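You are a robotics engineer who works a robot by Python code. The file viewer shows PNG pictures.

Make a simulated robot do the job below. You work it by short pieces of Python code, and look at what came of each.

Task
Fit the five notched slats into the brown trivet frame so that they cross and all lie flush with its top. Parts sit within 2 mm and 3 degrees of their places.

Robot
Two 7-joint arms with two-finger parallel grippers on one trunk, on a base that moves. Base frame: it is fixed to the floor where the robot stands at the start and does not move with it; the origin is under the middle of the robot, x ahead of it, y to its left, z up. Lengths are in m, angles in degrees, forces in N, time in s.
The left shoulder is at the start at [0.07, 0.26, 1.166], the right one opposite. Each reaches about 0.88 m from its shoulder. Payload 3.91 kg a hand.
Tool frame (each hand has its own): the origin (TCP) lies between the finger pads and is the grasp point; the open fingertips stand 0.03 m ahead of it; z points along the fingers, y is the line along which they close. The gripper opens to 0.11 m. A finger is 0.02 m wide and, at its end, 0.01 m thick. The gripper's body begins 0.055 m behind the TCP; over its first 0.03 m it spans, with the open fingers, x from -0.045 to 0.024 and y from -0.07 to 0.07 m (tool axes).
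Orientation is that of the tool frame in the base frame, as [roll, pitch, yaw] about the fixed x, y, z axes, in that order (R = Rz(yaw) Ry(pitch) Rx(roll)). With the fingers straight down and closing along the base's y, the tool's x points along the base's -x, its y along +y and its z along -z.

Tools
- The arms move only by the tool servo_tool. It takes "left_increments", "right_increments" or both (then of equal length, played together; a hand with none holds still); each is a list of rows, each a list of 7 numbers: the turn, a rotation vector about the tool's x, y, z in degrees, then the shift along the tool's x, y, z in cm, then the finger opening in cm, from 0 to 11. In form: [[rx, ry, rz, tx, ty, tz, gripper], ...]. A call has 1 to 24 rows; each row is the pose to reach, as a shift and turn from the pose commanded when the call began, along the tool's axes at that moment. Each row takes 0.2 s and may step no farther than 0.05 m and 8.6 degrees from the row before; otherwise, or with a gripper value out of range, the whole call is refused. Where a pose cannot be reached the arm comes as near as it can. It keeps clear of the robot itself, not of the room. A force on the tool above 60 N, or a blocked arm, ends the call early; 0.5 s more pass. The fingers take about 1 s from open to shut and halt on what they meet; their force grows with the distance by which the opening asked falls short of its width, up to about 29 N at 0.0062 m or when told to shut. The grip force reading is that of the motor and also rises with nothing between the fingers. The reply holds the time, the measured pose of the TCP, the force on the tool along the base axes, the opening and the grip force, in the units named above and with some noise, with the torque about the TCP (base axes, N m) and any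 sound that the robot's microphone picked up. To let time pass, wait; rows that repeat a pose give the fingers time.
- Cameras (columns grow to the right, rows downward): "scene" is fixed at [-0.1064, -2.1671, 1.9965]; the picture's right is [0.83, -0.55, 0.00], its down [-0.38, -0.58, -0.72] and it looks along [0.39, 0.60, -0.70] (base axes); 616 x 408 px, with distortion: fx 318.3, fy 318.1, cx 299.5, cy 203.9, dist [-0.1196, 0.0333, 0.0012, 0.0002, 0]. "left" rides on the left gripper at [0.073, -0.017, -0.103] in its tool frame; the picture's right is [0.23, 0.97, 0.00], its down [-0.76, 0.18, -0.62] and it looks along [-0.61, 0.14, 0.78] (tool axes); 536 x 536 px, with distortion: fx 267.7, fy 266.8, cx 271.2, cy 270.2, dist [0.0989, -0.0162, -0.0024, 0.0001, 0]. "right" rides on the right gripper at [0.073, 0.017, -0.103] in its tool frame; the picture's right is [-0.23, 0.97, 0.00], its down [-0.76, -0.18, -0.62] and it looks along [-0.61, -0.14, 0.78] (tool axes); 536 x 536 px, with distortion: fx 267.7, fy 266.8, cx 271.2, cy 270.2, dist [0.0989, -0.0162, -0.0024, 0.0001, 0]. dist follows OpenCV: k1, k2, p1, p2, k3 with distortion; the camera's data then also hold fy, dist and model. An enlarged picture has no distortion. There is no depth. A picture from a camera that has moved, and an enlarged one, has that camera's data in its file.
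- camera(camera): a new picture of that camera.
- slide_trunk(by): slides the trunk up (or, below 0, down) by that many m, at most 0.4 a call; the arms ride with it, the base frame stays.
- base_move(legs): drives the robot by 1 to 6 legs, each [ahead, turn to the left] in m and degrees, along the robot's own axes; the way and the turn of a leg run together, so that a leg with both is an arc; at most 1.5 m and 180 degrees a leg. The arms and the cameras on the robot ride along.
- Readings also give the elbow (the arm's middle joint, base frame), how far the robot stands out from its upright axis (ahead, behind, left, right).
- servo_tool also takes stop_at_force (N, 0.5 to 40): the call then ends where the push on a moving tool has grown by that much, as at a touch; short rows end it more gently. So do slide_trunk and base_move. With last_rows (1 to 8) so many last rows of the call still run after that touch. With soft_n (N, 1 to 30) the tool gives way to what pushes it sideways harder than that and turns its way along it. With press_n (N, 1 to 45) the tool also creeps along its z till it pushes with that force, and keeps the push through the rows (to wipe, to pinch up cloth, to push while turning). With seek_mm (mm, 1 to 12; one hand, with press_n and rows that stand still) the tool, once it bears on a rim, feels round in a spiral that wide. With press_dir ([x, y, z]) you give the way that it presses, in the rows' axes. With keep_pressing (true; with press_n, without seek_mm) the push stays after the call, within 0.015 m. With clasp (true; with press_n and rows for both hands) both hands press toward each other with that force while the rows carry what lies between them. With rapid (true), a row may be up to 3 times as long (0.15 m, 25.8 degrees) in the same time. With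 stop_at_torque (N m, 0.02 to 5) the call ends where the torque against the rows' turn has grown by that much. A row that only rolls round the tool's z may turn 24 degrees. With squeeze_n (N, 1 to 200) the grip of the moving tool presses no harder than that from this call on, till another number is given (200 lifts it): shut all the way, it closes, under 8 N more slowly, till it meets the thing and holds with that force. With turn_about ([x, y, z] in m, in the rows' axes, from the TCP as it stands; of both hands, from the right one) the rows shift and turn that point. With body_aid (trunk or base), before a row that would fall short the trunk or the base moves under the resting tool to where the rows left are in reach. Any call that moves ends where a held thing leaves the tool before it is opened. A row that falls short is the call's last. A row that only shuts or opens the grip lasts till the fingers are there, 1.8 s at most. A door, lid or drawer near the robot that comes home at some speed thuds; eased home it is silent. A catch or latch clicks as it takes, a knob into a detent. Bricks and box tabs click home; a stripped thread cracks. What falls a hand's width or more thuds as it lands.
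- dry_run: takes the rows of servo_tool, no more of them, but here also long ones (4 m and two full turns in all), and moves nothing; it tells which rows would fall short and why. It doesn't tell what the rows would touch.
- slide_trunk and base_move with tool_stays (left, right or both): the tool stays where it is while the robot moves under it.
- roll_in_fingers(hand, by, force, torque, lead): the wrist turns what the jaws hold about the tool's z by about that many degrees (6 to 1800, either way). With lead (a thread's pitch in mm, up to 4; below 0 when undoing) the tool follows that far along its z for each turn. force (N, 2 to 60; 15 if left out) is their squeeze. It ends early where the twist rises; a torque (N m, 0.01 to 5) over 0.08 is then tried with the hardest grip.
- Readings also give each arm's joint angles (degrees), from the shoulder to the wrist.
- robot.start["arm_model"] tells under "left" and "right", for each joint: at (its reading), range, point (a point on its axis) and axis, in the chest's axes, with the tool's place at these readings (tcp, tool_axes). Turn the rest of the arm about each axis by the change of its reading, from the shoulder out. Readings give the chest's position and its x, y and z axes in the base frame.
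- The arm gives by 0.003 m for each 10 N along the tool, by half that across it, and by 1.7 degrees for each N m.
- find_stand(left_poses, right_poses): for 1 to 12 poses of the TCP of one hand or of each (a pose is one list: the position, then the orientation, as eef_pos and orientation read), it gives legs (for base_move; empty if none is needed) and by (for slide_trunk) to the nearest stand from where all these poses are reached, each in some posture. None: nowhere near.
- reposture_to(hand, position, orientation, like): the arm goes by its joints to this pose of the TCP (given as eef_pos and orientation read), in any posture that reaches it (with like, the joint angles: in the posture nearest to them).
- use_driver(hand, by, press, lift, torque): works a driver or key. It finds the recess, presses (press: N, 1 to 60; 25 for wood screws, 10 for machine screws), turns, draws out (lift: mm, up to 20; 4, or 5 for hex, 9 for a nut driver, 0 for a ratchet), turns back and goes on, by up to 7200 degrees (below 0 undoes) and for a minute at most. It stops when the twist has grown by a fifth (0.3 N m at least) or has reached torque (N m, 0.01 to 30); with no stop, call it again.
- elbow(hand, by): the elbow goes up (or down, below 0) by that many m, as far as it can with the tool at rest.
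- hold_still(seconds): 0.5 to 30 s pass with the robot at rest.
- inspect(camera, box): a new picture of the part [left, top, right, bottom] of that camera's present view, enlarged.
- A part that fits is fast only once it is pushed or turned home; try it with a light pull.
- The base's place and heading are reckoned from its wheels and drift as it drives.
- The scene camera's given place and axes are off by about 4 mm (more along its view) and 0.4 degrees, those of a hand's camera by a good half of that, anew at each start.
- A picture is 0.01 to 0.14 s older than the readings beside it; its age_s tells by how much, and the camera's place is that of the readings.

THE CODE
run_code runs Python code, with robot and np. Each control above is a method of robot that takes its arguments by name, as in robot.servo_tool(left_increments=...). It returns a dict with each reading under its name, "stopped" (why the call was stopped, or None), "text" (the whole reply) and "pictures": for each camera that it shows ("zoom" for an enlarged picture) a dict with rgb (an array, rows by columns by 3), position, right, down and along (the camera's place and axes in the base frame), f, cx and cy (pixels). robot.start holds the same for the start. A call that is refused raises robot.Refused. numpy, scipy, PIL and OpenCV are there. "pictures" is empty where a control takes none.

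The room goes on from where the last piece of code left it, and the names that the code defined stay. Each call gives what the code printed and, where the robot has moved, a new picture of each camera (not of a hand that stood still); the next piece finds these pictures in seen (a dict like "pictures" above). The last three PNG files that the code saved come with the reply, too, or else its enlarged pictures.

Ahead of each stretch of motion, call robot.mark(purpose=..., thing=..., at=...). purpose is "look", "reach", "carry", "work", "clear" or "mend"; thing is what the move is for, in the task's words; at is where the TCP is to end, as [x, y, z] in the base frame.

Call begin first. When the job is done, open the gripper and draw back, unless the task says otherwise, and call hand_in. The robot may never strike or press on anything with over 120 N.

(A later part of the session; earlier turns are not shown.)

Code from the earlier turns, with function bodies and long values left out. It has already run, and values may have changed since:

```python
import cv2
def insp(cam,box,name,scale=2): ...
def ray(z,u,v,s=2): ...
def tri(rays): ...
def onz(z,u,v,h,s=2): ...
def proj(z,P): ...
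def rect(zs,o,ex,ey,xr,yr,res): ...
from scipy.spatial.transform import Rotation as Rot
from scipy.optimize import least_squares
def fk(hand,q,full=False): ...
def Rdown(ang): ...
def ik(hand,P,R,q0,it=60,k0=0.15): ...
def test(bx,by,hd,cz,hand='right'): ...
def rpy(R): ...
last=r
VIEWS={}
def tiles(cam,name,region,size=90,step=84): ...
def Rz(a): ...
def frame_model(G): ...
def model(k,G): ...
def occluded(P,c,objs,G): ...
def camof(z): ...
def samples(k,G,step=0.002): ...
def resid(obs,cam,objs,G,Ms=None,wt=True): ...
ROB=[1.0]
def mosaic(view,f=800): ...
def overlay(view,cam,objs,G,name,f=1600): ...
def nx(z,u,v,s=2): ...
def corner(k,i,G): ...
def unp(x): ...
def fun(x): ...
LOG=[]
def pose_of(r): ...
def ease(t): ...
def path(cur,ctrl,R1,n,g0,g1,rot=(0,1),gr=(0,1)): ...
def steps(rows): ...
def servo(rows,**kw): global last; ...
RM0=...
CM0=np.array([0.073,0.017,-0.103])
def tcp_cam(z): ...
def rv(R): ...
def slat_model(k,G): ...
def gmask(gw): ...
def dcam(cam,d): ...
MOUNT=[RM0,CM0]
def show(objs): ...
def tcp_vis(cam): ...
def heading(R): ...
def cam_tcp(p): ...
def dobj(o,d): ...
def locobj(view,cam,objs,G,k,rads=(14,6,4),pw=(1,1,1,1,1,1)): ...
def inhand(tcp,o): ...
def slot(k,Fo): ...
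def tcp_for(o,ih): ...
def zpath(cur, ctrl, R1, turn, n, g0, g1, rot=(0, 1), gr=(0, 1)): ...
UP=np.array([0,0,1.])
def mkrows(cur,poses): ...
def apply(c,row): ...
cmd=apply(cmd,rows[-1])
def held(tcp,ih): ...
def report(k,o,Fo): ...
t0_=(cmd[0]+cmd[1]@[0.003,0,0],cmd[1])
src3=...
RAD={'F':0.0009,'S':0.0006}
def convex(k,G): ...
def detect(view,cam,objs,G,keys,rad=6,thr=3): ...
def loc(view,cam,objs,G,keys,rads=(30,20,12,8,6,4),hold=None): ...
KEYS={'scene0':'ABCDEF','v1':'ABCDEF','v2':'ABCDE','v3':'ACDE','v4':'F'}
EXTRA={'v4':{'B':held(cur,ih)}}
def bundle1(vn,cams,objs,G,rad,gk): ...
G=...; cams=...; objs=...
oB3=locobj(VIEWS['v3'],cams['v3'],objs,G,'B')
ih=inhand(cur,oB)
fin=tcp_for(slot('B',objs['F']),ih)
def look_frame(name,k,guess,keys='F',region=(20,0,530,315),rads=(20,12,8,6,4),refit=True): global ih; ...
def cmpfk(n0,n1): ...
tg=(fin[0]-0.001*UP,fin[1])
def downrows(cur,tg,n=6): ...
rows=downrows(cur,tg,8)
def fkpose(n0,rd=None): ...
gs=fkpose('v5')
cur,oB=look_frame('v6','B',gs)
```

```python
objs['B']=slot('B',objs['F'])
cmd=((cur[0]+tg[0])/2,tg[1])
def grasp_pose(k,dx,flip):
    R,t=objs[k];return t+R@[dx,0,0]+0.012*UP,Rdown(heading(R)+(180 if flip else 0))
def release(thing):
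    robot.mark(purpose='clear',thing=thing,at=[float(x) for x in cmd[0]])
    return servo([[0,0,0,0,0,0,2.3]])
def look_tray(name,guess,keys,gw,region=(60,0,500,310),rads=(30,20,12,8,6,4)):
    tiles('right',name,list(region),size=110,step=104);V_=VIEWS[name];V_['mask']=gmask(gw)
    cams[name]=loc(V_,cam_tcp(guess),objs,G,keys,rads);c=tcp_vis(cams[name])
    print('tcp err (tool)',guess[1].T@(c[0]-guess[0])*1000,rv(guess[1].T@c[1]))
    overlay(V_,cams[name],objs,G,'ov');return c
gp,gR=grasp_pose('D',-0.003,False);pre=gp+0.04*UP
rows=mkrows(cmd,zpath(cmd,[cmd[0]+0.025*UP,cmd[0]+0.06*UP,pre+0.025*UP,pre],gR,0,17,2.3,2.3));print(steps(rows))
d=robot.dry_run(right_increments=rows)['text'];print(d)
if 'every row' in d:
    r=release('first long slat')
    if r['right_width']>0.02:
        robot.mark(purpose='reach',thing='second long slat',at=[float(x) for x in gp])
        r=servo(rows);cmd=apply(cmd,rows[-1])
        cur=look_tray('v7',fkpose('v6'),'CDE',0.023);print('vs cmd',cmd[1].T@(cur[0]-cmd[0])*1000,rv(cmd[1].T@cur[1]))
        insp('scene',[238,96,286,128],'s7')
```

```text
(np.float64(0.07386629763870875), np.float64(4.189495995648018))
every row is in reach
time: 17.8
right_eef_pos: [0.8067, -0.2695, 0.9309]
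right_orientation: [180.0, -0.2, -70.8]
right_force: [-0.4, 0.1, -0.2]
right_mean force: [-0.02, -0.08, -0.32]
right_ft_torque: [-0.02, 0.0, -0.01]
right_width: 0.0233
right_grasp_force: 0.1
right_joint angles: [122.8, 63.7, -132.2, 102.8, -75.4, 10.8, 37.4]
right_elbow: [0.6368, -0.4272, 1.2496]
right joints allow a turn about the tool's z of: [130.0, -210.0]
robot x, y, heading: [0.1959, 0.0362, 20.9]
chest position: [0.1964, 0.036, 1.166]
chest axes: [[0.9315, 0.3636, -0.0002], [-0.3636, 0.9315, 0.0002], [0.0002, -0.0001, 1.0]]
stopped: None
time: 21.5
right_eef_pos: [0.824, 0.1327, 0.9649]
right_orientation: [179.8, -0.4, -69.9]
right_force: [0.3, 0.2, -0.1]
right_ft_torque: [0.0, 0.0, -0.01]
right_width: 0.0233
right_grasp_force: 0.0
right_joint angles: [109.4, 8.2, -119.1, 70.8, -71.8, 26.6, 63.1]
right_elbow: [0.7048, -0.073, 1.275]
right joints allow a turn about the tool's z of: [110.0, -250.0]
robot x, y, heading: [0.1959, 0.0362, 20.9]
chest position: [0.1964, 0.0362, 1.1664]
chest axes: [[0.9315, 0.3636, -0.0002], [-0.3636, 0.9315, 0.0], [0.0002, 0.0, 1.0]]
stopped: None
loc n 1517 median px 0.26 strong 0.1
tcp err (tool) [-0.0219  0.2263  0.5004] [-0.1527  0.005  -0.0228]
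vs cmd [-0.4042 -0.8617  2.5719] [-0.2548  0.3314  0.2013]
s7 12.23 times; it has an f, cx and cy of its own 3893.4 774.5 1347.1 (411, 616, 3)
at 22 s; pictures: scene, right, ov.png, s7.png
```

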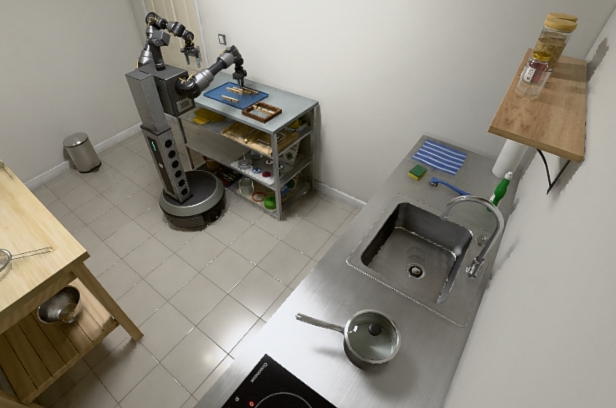

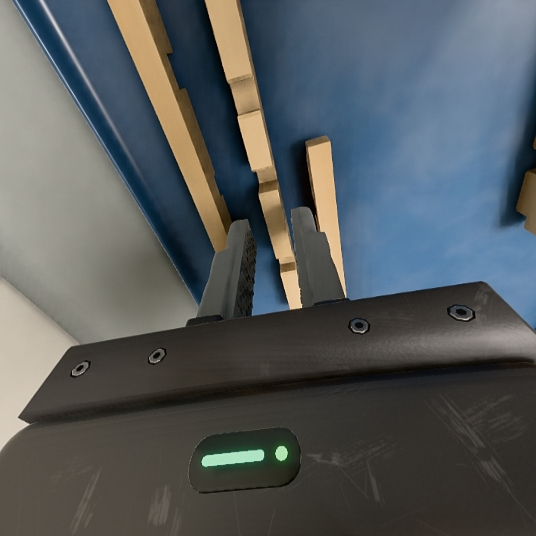

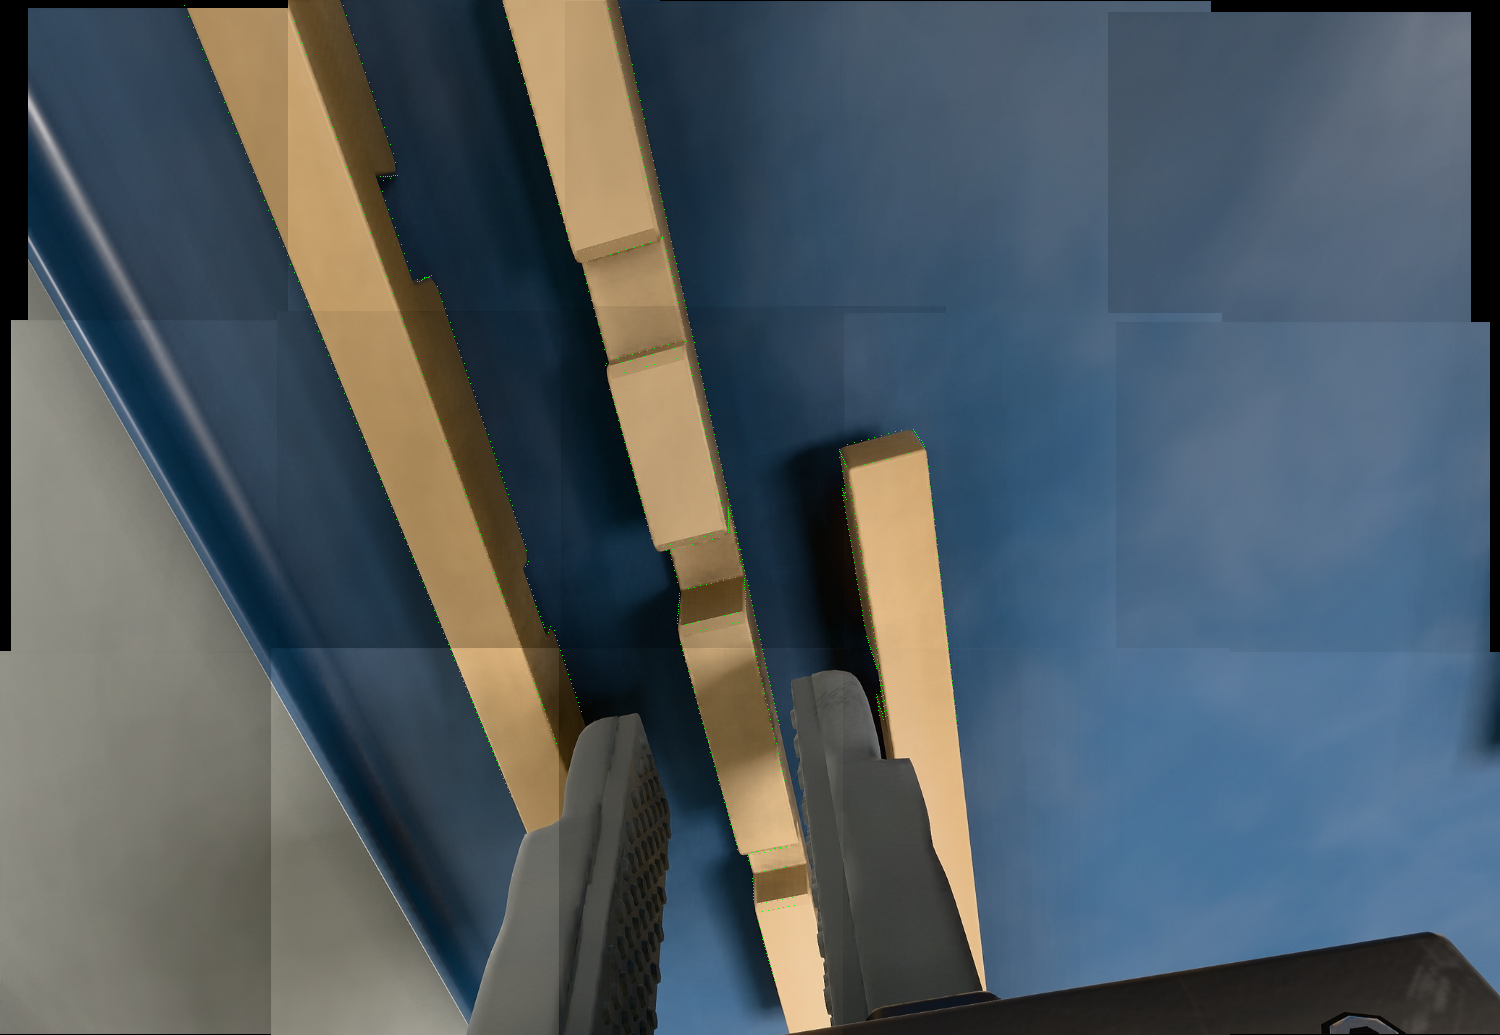

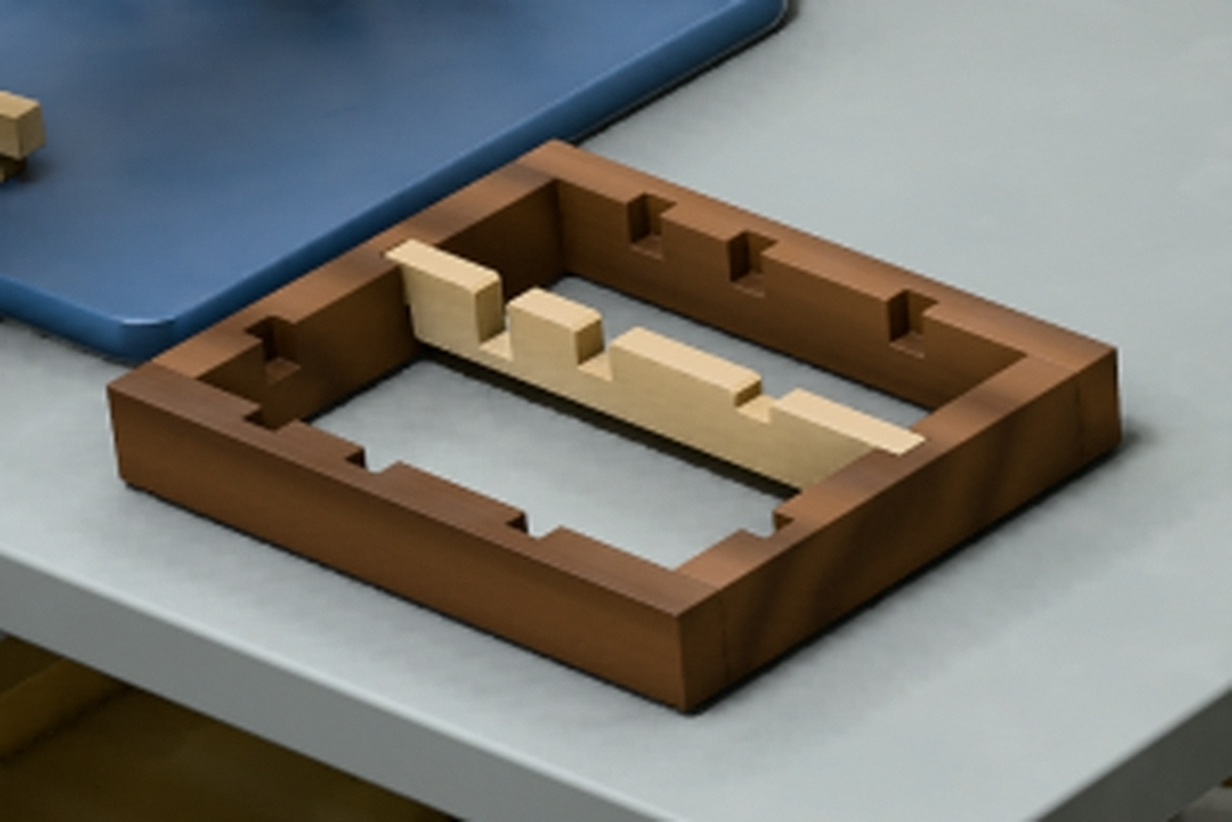

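```python
def grasp(k,name,prevname,keys):
    global cur,cmd,ih
    rows=mkrows(cur,path(cur,[gp+0.02*UP,gp],gR,4,2.3,2.3));rows.append(rows[-1][:6]+[2.0]);rows.append(rows[-1][:6]+[0.0])
    print(np.array(rows[-1]));r=servo(rows)
    gs=fkpose(prevname)
    if keys: cur=look_tray(name,gs,keys,0.012,region=(20,0,500,310),rads=(12,8,6,4))
    else:
        tiles('right',name,[150,0,360,310],size=110,step=104);VIEWS[name]['mask']=gmask(0.012);cams[name]=cam_tcp(gs);cur=gs
    print('vs aim',gR.T@(cur[0]-gp)*1000,rv(gR.T@cur[1]))
    i0=inhand(cur,objs[k]);print('if unmoved',i0[1]*1000,rpy(i0[0]))
    e=np.array(rpy(i0[0]));i1=(Rot.from_euler('xyz',[180,e[1],180*round(e[2]/180)],degrees=True).as_matrix(),np.array([i0[1][0],-0.0001,i0[1][2]]))
    o=locobj(VIEWS[name],cams[name],{**objs,k:held(cur,i1)},G,k,(8,6,4),pw=(5,30,1,10,1,30))
    ih=inhand(cur,o);print('in hand',ih[1]*1000,rpy(ih[0]))
    overlay(VIEWS[name],cams[name],{**objs,k:o},G,'ov')
    cmd=((gp+cur[0])/2,gR@Rot.from_rotvec(np.radians(rv(gR.T@cur[1]))/2).as_matrix())
grasp('D','v8','v7','CE')
```

```text
[ 0.2548 -0.3314 -0.2013  0.019   0.0694  3.7433  0.    ]
time: 23.6
right_eef_pos: [0.8245, 0.1303, 0.9281]
right_orientation: [-179.8, 0.0, -69.9]
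right_force: [-0.3, 0.1, 0.4]
right_mean force: [0.18, -0.01, -0.13]
right_ft_torque: [-0.03, -0.01, -0.01]
right_width: 0.011
right_grasp_force: 29.0
right_joint angles: [106.2, 8.8, -120.5, 72.2, -67.8, 23.4, 65.0]
right_elbow: [0.7108, -0.0754, 1.2558]
right joints allow a turn about the tool's z of: [110.0, -250.0]
robot x, y, heading: [0.1959, 0.0362, 20.9]
chest position: [0.1973, 0.037, 1.1667]
chest axes: [[0.9315, 0.3636, -0.0002], [-0.3636, 0.9315, 0.0], [0.0002, 0.0001, 1.0]]
stopped: None
loc n 587 median px 0.24 strong 0.1
tcp err (tool) [ 0.0303 -0.2036 -0.8375] [ 0.0278  0.0811 -0.0171]
vs aim [ 0.5506 -0.5313 -0.317 ] [0.1736 0.051  0.1855]
if unmoved [ 2.4402  0.5607 12.3176] [179.82649425554047, -0.051302308308167385, -0.18541842121337523]
obj D n 362 median px 0.63 delta [-0.08  0.    0.08  0.51  0.01  0.02] sd [0.07 0.02 0.01 0.01 0.01 0.02]
in hand [ 2.954  -0.1129 12.2949] [179.91751664131897, -0.05158792768515689, -0.08124374827102071]
at 24 s; pictures: scene, right, ov.png
```

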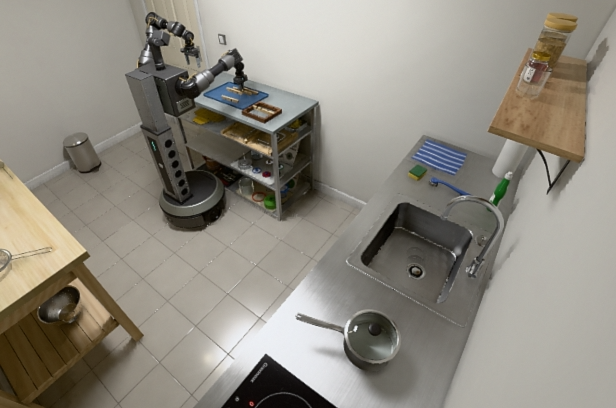

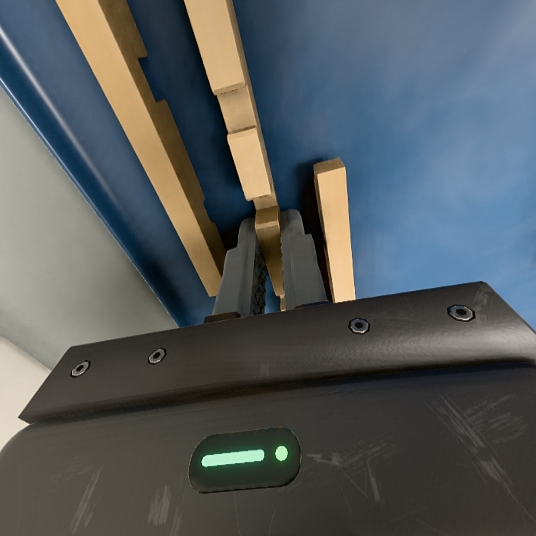

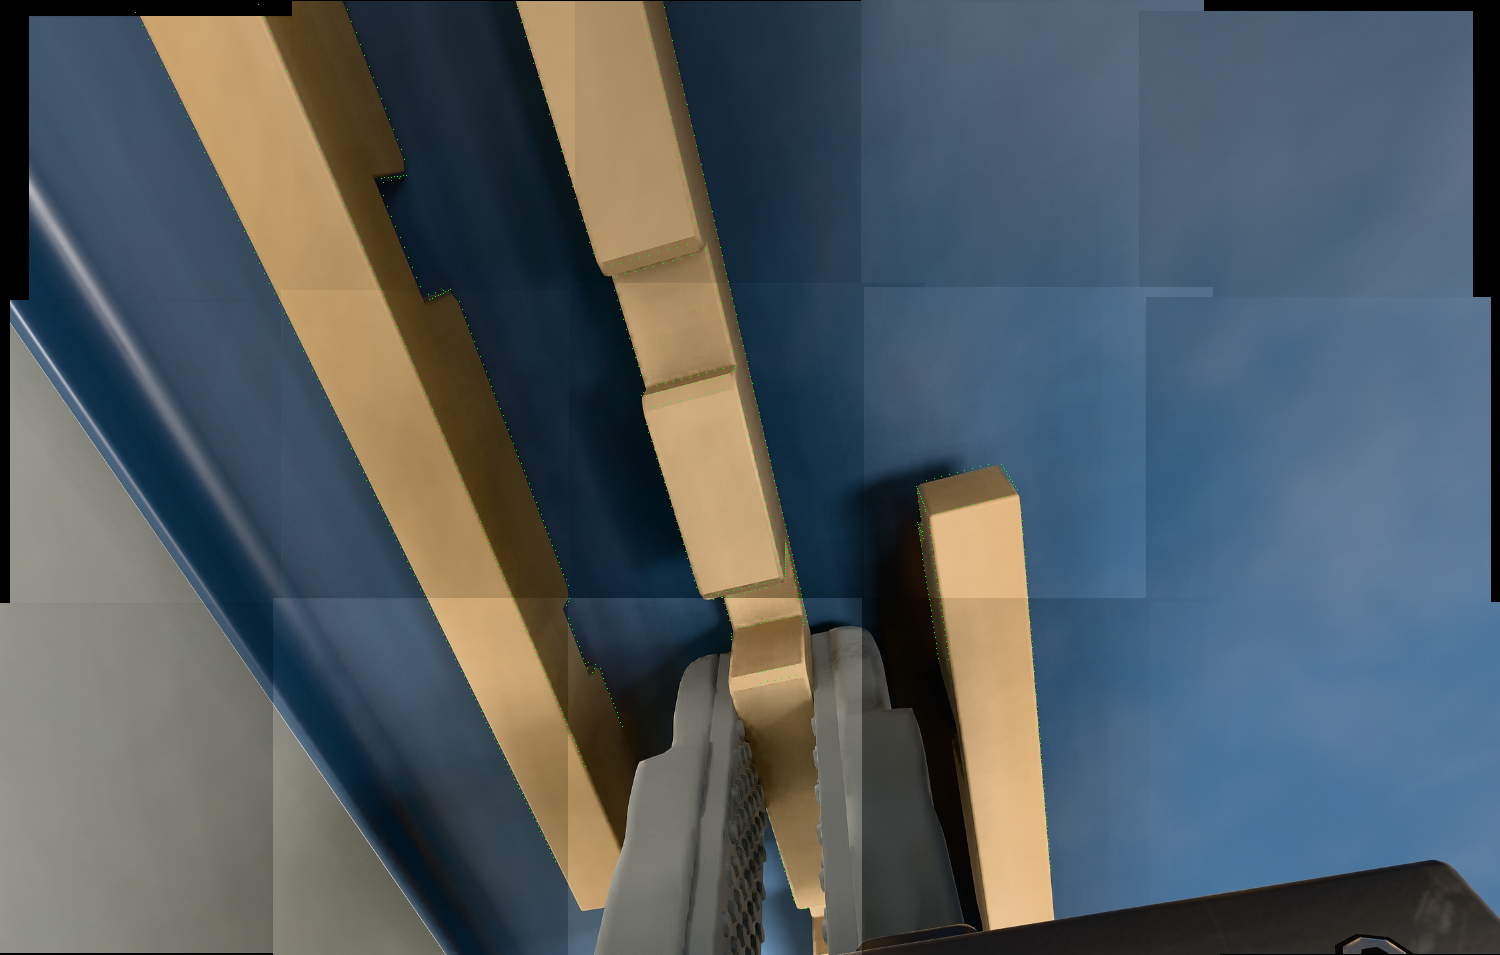

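```python
ih=(ih[0],np.array([0.00255,ih[1][1],ih[1][2]]))
def cmd_track(start=0,verbose=True):
    c=(np.zeros(3),np.eye(3));tm={}
    for rows_,kw,rd in LOG[start:]:
        c=apply(c,rows_[-1]);tm[rd['time']]=c
    prs=[(n,tm[V_['read']['time']],tcp_vis(cams[n])) for n,V_ in VIEWS.items() if n in cams and 'read' in V_ and V_['read']['time'] in tm]
    n,a,b=prs[-1];R0=b[1]@a[1].T;t0=b[0]-R0@a[0]
    def T(x,a): 
        R=Rot.from_rotvec(np.radians(x[:3])).as_matrix()@R0;return R@a[0]+t0+x[3:]/1000,R@a[1]
    def f(x): return np.concatenate([np.r_[(b[0]-T(x,a)[0])*1000,rv(b[1]@T(x,a)[1].T)*3] for n,a,b in prs])
    x=least_squares(f,np.zeros(6)).x
    if verbose:
        for (n,a,b),e in zip(prs,f(x).reshape(-1,6)): print(n,(Rz(-19.6)@e[:3]).round(2),(Rz(-19.6)@e[3:]/3).round(2))
    return T(x,c)
cmd=cmd_track();print(cmd[0],rpy(cmd[1]))
fin=tcp_for(slot('D',objs['F']),ih);hov=fin[0]+0.029*UP
ps=zpath(cmd,[cmd[0]+0.025*UP,cmd[0]+0.065*UP,hov+0.035*UP,hov],fin[1],180,24,0,0,rot=(0.17,0.94))
rows=mkrows(cmd,ps);print(steps(rows),hov,heading(fin[1]));print(np.array(rows)[[2,3,4,5,19,20,21,22,23],:6].round(2))
print(robot.dry_run(right_increments=rows)['text'])
```

```text
v2 [-0.44 -0.   -0.03] [ 0.06  0.07 -0.06]
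v3 [ 0.47 -0.3  -0.03] [ 0.28 -0.08 -0.02]
v4 [0.07 0.03 0.9 ] [ 0.12 -0.07  0.04]
v5 [-0.04 -0.17 -0.32] [ 0.26 -0.16  0.18]
v6 [ 0.13 -0.19  0.2 ] [ 0.08  0.11 -0.17]
v7 [-0.33  0.61 -0.52] [-0.07  0.09 -0.02]
v8 [ 0.15  0.02 -0.2 ] [-0.12 -0.08 -0.21]
[0.8227 0.1307 0.9277] [-179.90714683519474, 0.07299593035140954, -69.60712335657371]
(np.float64(15.199166214518785), np.float64(3.182575967592674)) [ 0.751  -0.2918  0.9606] 109.50632280988282
[[   0.      0.      0.     -0.     -0.     -1.86]
 [   0.      0.      0.     -0.     -0.01   -3.27]
 [  -0.     -0.     -1.09    0.24    0.13   -4.94]
 [  -0.01   -0.     -4.73    1.95    1.12   -5.61]
 [  -0.04   -0.25 -170.77   35.03   20.24   -5.3 ]
 [  -0.04   -0.26 -175.98   36.15   20.89   -4.76]
 [  -0.03   -0.27 -178.71   36.85   21.3    -4.13]
 [  -0.03   -0.27 -179.11   37.08   21.43   -3.58]
 [  -0.03   -0.27 -179.11   37.1    21.44   -3.37]]
every row is in reach
at 24 s; pictures: scene
```

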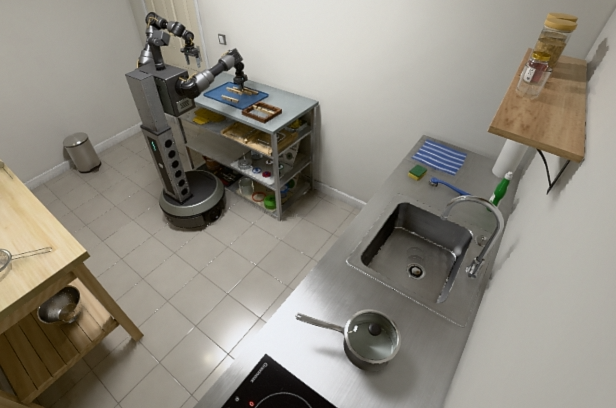

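```python
robot.mark(purpose='carry',thing='second long slat',at=[float(x) for x in fin[0]])
r=servo(rows,rapid=True);cmd=apply(cmd,rows[-1])
cur,oD=look_frame('v9','D',fkpose('v8'),keys='FB',region=(0,0,536,315))
report('D',held(cur,ih),objs['F'])
cmd=cmd_track()
```

```text
time: 28.8
right_eef_pos: [0.7509, -0.2915, 0.9618]
right_orientation: [179.9, 0.0, 109.4]
right_force: [-0.8, -0.8, -0.8]
right_ft_torque: [-0.03, 0.0, 0.02]
right_width: 0.011
right_grasp_force: 28.7
right_joint angles: [139.9, 69.8, -142.5, 115.4, -79.3, 11.8, -138.8]
right_elbow: [0.5909, -0.4653, 1.2646]
right joints allow a turn about the tool's z of: [310.0, -30.0]
robot x, y, heading: [0.1959, 0.0362, 20.9]
chest position: [0.1969, 0.0374, 1.1652]
chest axes: [[0.9316, 0.3636, -0.0002], [-0.3636, 0.9316, 0.0002], [0.0002, -0.0002, 1.0]]
stopped: None
loc n 1176 median px 0.34 strong 0.06
tcp err (tool) [-0.6554 -0.366   2.2736] [-0.0731  0.0853 -0.05  ]
obj D n 485 median px 0.29 delta [ 0.04  0.09 -0.03  0.69 -0.12  0.53] sd [0.07 0.09 0.02 0.01 0.01 0.04]
D offset from its place (along, across, up) mm [ 0.41  0.27 29.43] rot [-0.23  0.16  0.03]
   end -1 [ 0.37  0.16 29.7 ]
   end 1 [ 0.37  0.27 29.16]
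D offset from its place (along, across, up) mm [-0.29  0.38 28.9 ] rot [-0.27  0.07  0.06]
   end -1 [-0.3   0.22 29.01]
   end 1 [-0.3   0.42 28.78]
v2 [-0.36  0.02 -0.01] [ 0.07  0.1  -0.06]
v3 [ 0.5  -0.26 -0.01] [ 0.29 -0.04 -0.02]
v4 [0.14 0.06 0.91] [ 0.12 -0.04  0.04]
v5 [ 0.02 -0.14 -0.3 ] [ 0.27 -0.13  0.18]
v6 [ 0.18 -0.15  0.21] [ 0.09  0.14 -0.17]
v7 [-0.28  0.65 -0.54] [-0.07  0.12 -0.02]
v8 [ 0.18  0.06 -0.22] [-0.11 -0.05 -0.2 ]
v9 [-0.37 -0.24 -0.05] [-0.06 -0.23  0.06]
at 29 s; pictures: scene, right, ov.png
```

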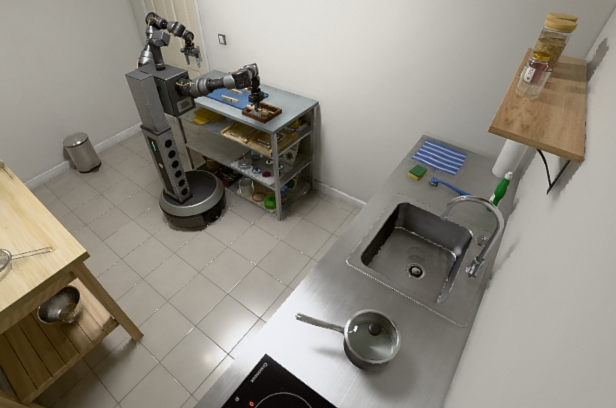

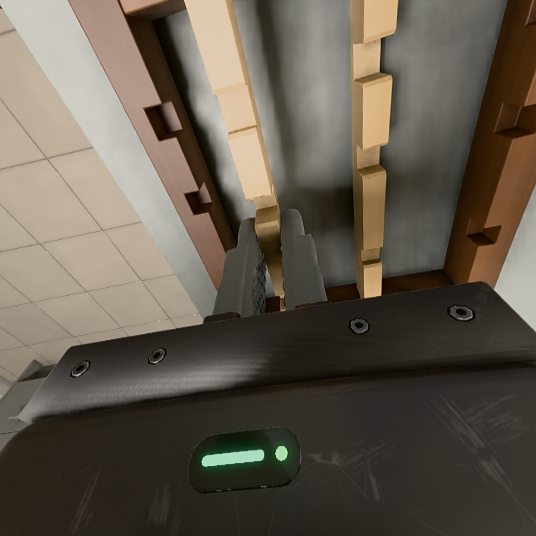

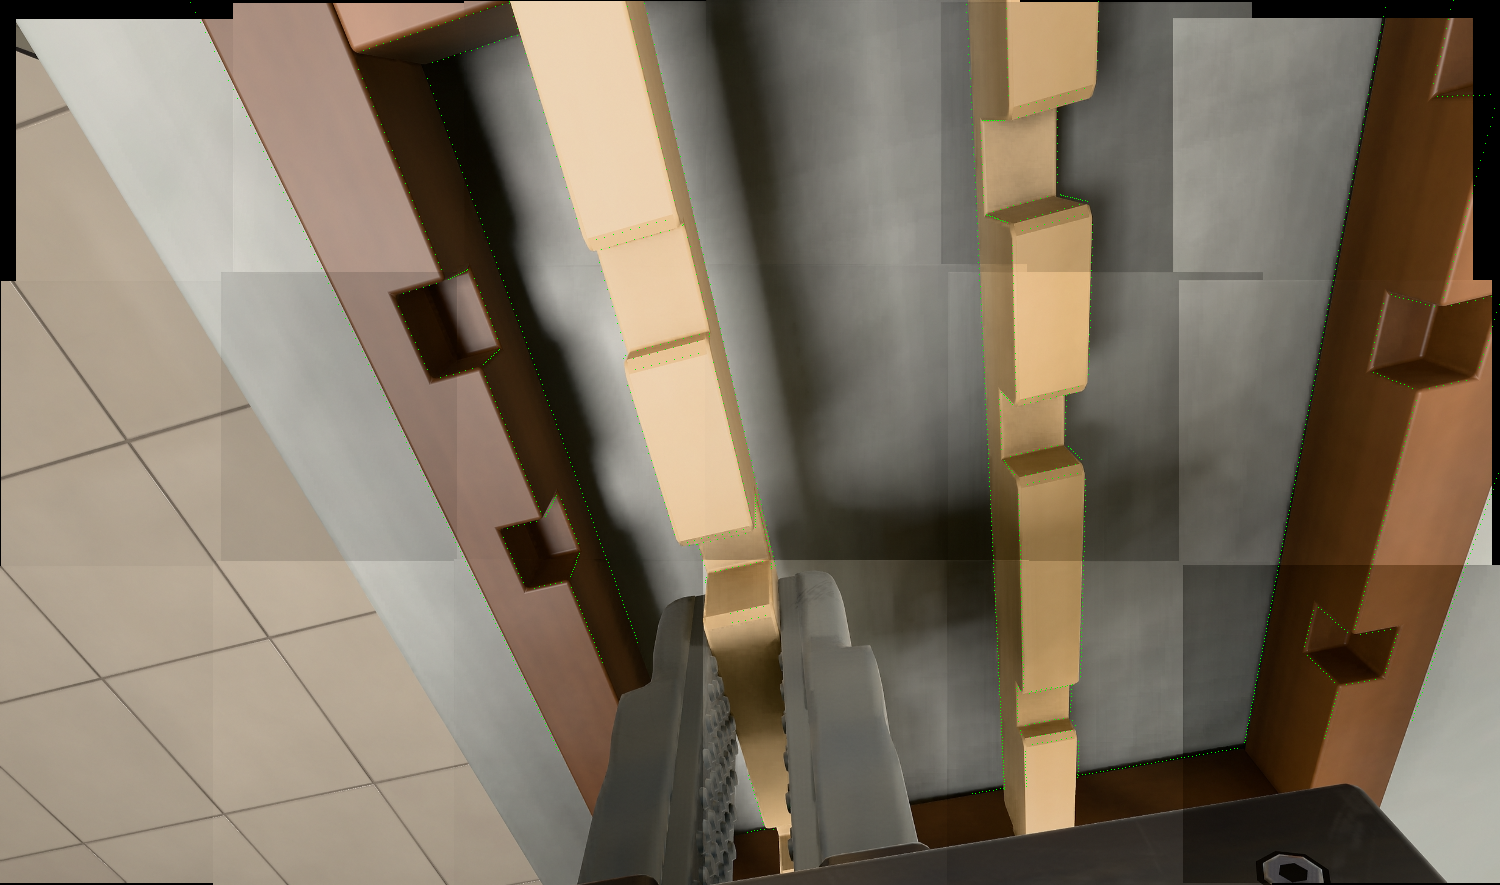

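```python
def blend(a,b,w=0.5): return a[0]*(1-w)+b[0]*w,a[1]@Rot.from_rotvec(np.radians(rv(a[1].T@b[1]))*w).as_matrix()
ih=(ih[0],ih[1]+[0.0003,0,0]);fin=tcp_for(slot('D',objs['F']),ih)
tg=(fin[0]-0.0015*UP,fin[1])
rows=downrows(blend(cur,cmd),tg,8);print(np.array(rows[-1]))
r=servo(rows,stop_at_force=6)
gs=fkpose('v9');report('D',held(gs,ih),objs['F'])
cur,oD=look_frame('v10','D',gs,keys='FB',region=(0,0,536,315),rads=(12,8,6,4))
report('D',held(cur,ih),objs['F'])
cmd=cmd_track()
insp('scene',[238,96,286,128],'s10');
```

```text
[ 0.15    0.0372  0.0273 -0.0157  0.0214  3.0425  0.    ]
time: 30.7
right_eef_pos: [0.7515, -0.292, 0.9316]
right_orientation: [179.9, 0.0, 109.4]
right_force: [1.4, -0.1, 2.4]
right_ft_torque: [-0.06, 0.0, 0.02]
right_width: 0.011
right_grasp_force: 28.8
right_joint angles: [133.0, 71.1, -139.8, 114.9, -77.0, 8.0, -139.1]
right_elbow: [0.5955, -0.4631, 1.2463]
right joints allow a turn about the tool's z of: [310.0, -30.0]
robot x, y, heading: [0.1959, 0.0362, 20.9]
chest position: [0.1984, 0.0372, 1.1665]
chest axes: [[0.9316, 0.3636, -0.0001], [-0.3636, 0.9316, 0.0002], [0.0002, -0.0001, 1.0]]
stopped: None
D offset from its place (along, across, up) mm [-0.33  0.31 -2.24] rot [-0.2   0.05  0.03]
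   end -1 [-0.34  0.22 -2.15]
   end 1 [-0.34  0.32 -2.33]
loc n 748 median px 0.28 strong 0.12
tcp err (tool) [ 0.1279  0.4325 -1.7578] [-0.069   0.0074 -0.0108]
obj D n 480 median px 0.31 delta [ 0.08 -0.01 -0.04  0.39 -0.11  0.52] sd [0.07 0.09 0.02 0.01 0.01 0.04]
D offset from its place (along, across, up) mm [ 0.19 -0.24  0.04] rot [-0.19  0.03  0.  ]
   end -1 [ 0.18 -0.29  0.1 ]
   end 1 [ 0.18 -0.28 -0.02]
D offset from its place (along, across, up) mm [-0.2  -0.13 -0.48] rot [-0.27  0.04  0.04]
   end -1 [-0.21 -0.26 -0.4 ]
   end 1 [-0.21 -0.12 -0.56]
v2 [-0.3   0.03 -0.06] [ 0.1   0.13 -0.06]
v3 [ 0.51 -0.21 -0.06] [ 0.31 -0.02 -0.03]
v4 [0.14 0.1  0.75] [ 0.15 -0.01  0.04]
v5 [ 0.01 -0.1  -0.46] [ 0.29 -0.1   0.18]
v6 [ 0.16 -0.1   0.05] [ 0.11  0.17 -0.17]
v7 [-0.25  0.67 -0.6 ] [-0.04  0.15 -0.02]
v8 [ 0.19  0.1  -0.28] [-0.09 -0.02 -0.21]
v9 [-0.38 -0.2  -0.19] [-0.03 -0.21  0.05]
v10 [-0.07 -0.27  0.86] [-0.05 -0.36  0.06]
s10 12.23 times; it has an f, cx and cy of its own 3893.4 774.5 1347.1 (411, 616, 3)
at 31 s; pictures: scene, right, ov.png, s10.png
```

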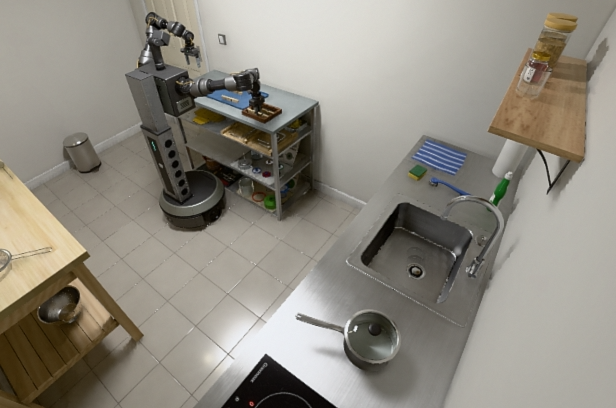

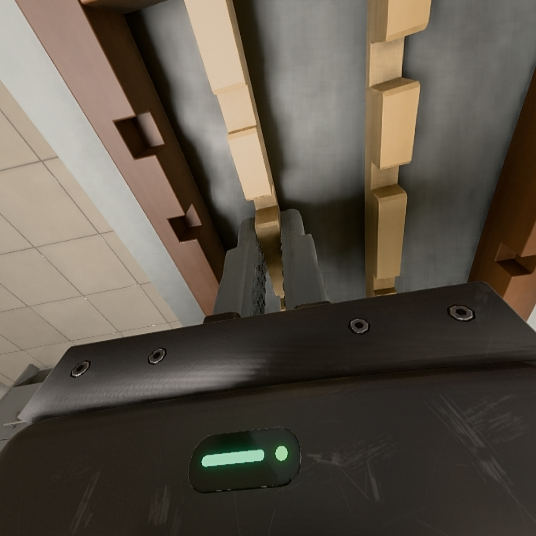

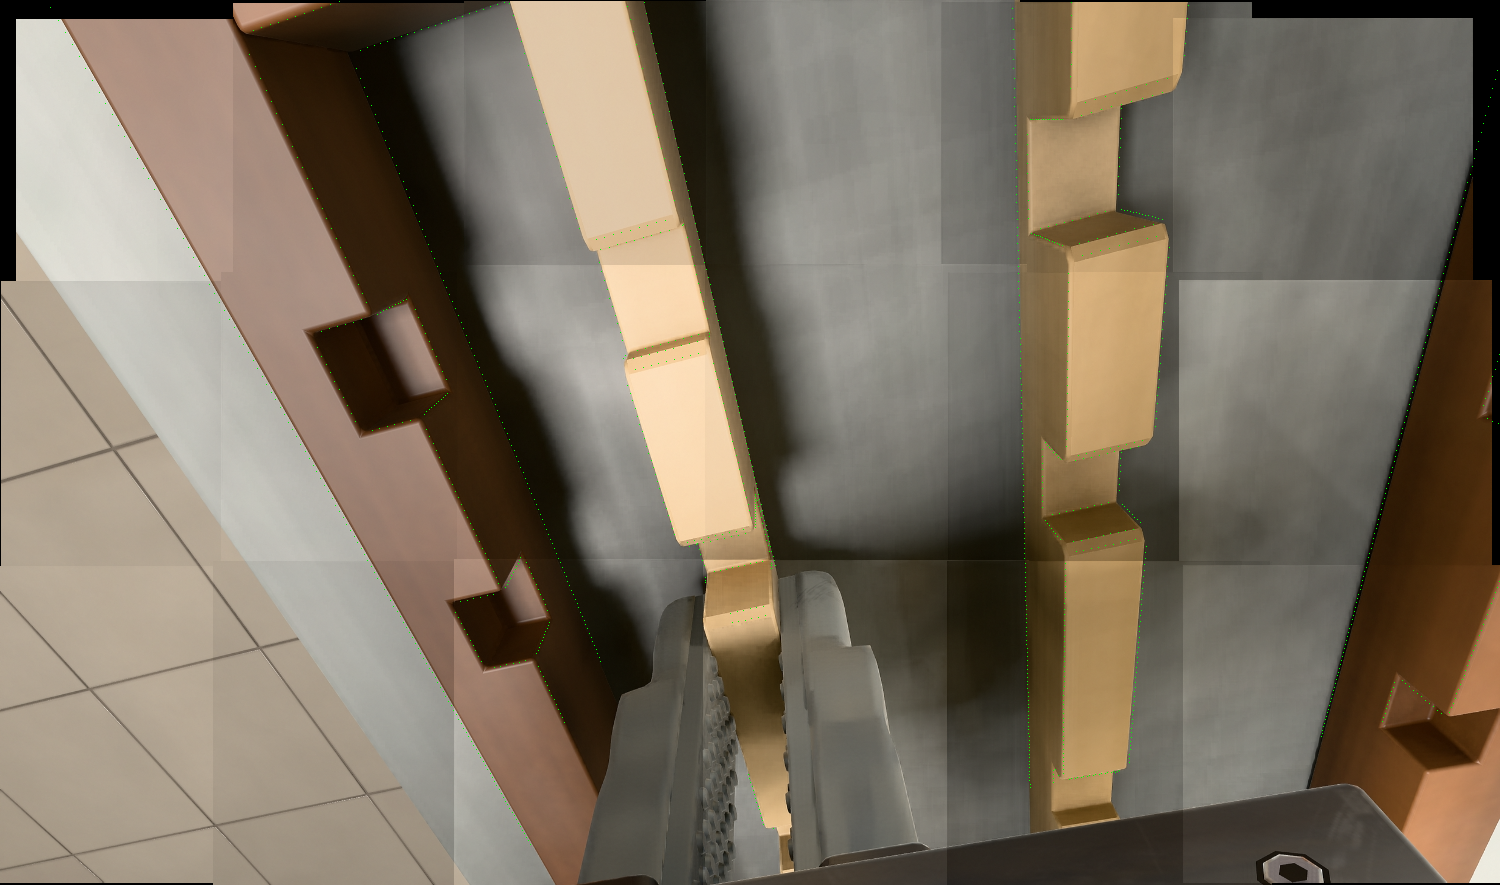

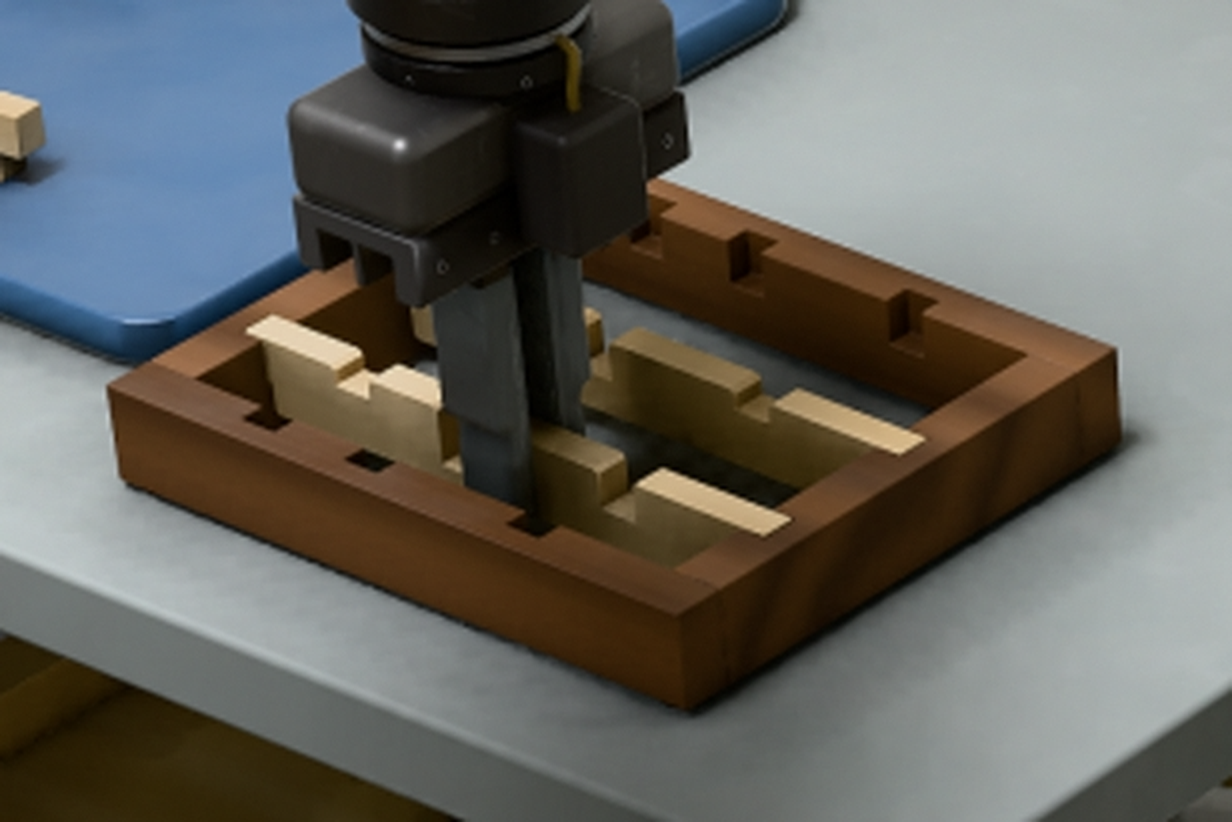

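```python
objs['D']=slot('D',objs['F'])
def reach_rows(turn,n=21):
    ps=zpath(cmd,[cmd[0]+0.025*UP,cmd[0]+0.06*UP,gp+0.075*UP,gp+0.03*UP,gp],gR,turn,n,2.3,3.0,rot=(0.15,0.85),gr=(0.3,0.5))
    rows=mkrows(cmd,ps);rows.append(rows[-1][:6]+[2.4]);rows.append(rows[-1][:6]+[0.0]);return rows
def after_grasp(k,name,keys):
    global cur,cmd,ih
    gs=cmd
    if keys: cur=look_tray(name,gs,keys,0.012,region=(0,0,536,330),rads=(16,12,8,6,4))
    else:
        tiles('right',name,[150,0,360,310],size=110,step=104);VIEWS[name]['mask']=gmask(0.012);cur=gs
    print('vs aim',gR.T@(cur[0]-gp)*1000,rv(gR.T@cur[1]))
    i0=inhand(cur,objs[k]);print('if unmoved',i0[1]*1000,rpy(i0[0]))
    e=np.array(rpy(i0[0]));i1=(Rot.from_euler('xyz',[180,e[1],180*round(e[2]/180)],degrees=True).as_matrix(),np.array([i0[1][0],-0.0001,i0[1][2]]))
    o=locobj(VIEWS[name],cam_tcp(cur),{**objs,k:held(cur,i1)},G,k,(8,6,4),pw=(5,30,1,30,1,30))
    ih=inhand(cur,o);print('in hand',ih[1]*1000,rpy(ih[0]))
    overlay(VIEWS[name],cam_tcp(cur),{**objs,k:o},G,'ov')
gp,gR=grasp_pose('C',-0.006,False)
rows=reach_rows(0);print(steps(rows));print(np.array(rows)[:,3:].round(2))
d=robot.dry_run(right_increments=rows)['text'];print(d)
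if 'every row' in d:
    r=release('second long slat')
    if r['right_width']>0.02:
        robot.mark(purpose='reach',thing='first short slat',at=[float(x) for x in gp])
        r=servo(rows);cmd=apply(cmd,rows[-1])
        after_grasp('C','v11','AE');cmd=cmd_track()
```

```text
(np.float64(0.18767806067018897), np.float64(4.173874409615542))
[[ 0.   -0.   -0.31  2.3 ]
 [ 0.   -0.   -1.24  2.3 ]
 [ 0.   -0.01 -2.77  2.3 ]
 [ 0.36  0.13 -4.68  2.3 ]
 [ 2.67  1.09 -5.35  2.3 ]
 [ 5.47  2.25 -5.74  2.3 ]
 [ 8.65  3.56 -6.02  2.42]
 [12.12  5.   -6.25  2.58]
 [15.8   6.52 -6.42  2.75]
 [19.61  8.1  -6.56  2.92]
 [23.47  9.7  -6.67  3.  ]
 [27.28 11.28 -6.72  3.  ]
 [30.96 12.81 -6.72  3.  ]
 [34.44 14.24 -6.63  3.  ]
 [37.62 15.56 -6.43  3.  ]
 [40.41 16.72 -6.    3.  ]
 [42.08 17.42 -4.56  3.  ]
 [42.08 17.42 -2.47  3.  ]
 [42.08 17.43 -0.95  3.  ]
 [42.08 17.43 -0.02  3.  ]
 [42.08 17.43  0.29  3.  ]
 [42.08 17.43  0.29  2.4 ]
 [42.08 17.43  0.29  0.  ]]
every row is in reach
time: 31.6
right_eef_pos: [0.7516, -0.2906, 0.9322]
right_orientation: [-179.9, -0.2, 109.4]
right_force: [0.0, 0.4, 0.3]
right_mean force: [-0.07, 0.0, 0.65]
right_ft_torque: [-0.03, -0.06, -0.01]
right_width: 0.0229
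right_grasp_force: 0.1
right_joint angles: [132.7, 71.0, -139.8, 114.7, -76.8, 8.2, -139.3]
right_elbow: [0.5975, -0.4646, 1.2449]
right joints allow a turn about the tool's z of: [310.0, -30.0]
robot x, y, heading: [0.1959, 0.0362, 20.9]
chest position: [0.1982, 0.0373, 1.1664]
chest axes: [[0.9315, 0.3636, 0.0], [-0.3636, 0.9315, 0.0001], [0.0, -0.0001, 1.0]]
stopped: None
time: 36.9
right_eef_pos: [0.7761, 0.1635, 0.9278]
right_orientation: [179.7, 0.1, 111.2]
right_force: [-0.3, 0.2, 1.0]
right_mean force: [0.28, -0.34, 0.45]
right_ft_torque: [-0.03, -0.03, -0.02]
right_width: 0.0109
right_grasp_force: 29.1
right_joint angles: [108.6, 5.2, -121.6, 79.9, -63.5, 23.1, -105.0]
right_elbow: [0.6988, -0.0546, 1.2681]
right joints allow a turn about the tool's z of: [280.0, -80.0]
robot x, y, heading: [0.1959, 0.0362, 20.9]
chest position: [0.1976, 0.0385, 1.1665]
chest axes: [[0.9315, 0.3636, -0.0001], [-0.3636, 0.9315, 0.0], [0.0001, 0.0001, 1.0]]
stopped: None
loc n 469 median px 0.67 strong 0.15
tcp err (tool) [-0.6581  0.3852  0.4636] [-0.1758  0.0607 -0.1552]
vs aim [-0.6581  0.3852  0.4636] [-0.1758  0.0607 -0.1552]
if unmoved [ 6.6469 -0.4026 11.5422] [-179.8242602197344, -0.06094008334532674, 0.15514215028350348]
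obj C n 457 median px 0.21 delta [ 0.11 -0.    0.08  0.02 -0.11 -0.  ] sd [0.06 0.02 0.01 0.02 0.01 0.02]
in hand [ 6.6637  0.0112 11.5467] [-179.88954319914538, -0.05652385278225555, -0.08013222369626842]
v2 [-0.34  0.08  0.  ] [ 0.11  0.14 -0.06]
v3 [ 0.45 -0.14  0.01] [ 0.32 -0.   -0.02]
v4 [0.12 0.15 0.77] [0.16 0.   0.04]
v5 [-0.01 -0.04 -0.44] [ 0.31 -0.08  0.18]
v6 [ 0.13 -0.04  0.07] [ 0.12  0.18 -0.17]
v7 [-0.3   0.74 -0.54] [-0.03  0.17 -0.02]
v8 [ 0.13  0.18 -0.22] [-0.08 -0.01 -0.2 ]
v9 [-0.4  -0.15 -0.15] [-0.02 -0.19  0.06]
v10 [-0.1  -0.21  0.9 ] [-0.04 -0.34  0.07]
v11 [ 0.34 -0.57 -0.39] [ 0.08 -0.16  0.16]
at 37 s; pictures: scene, right, ov.png
```

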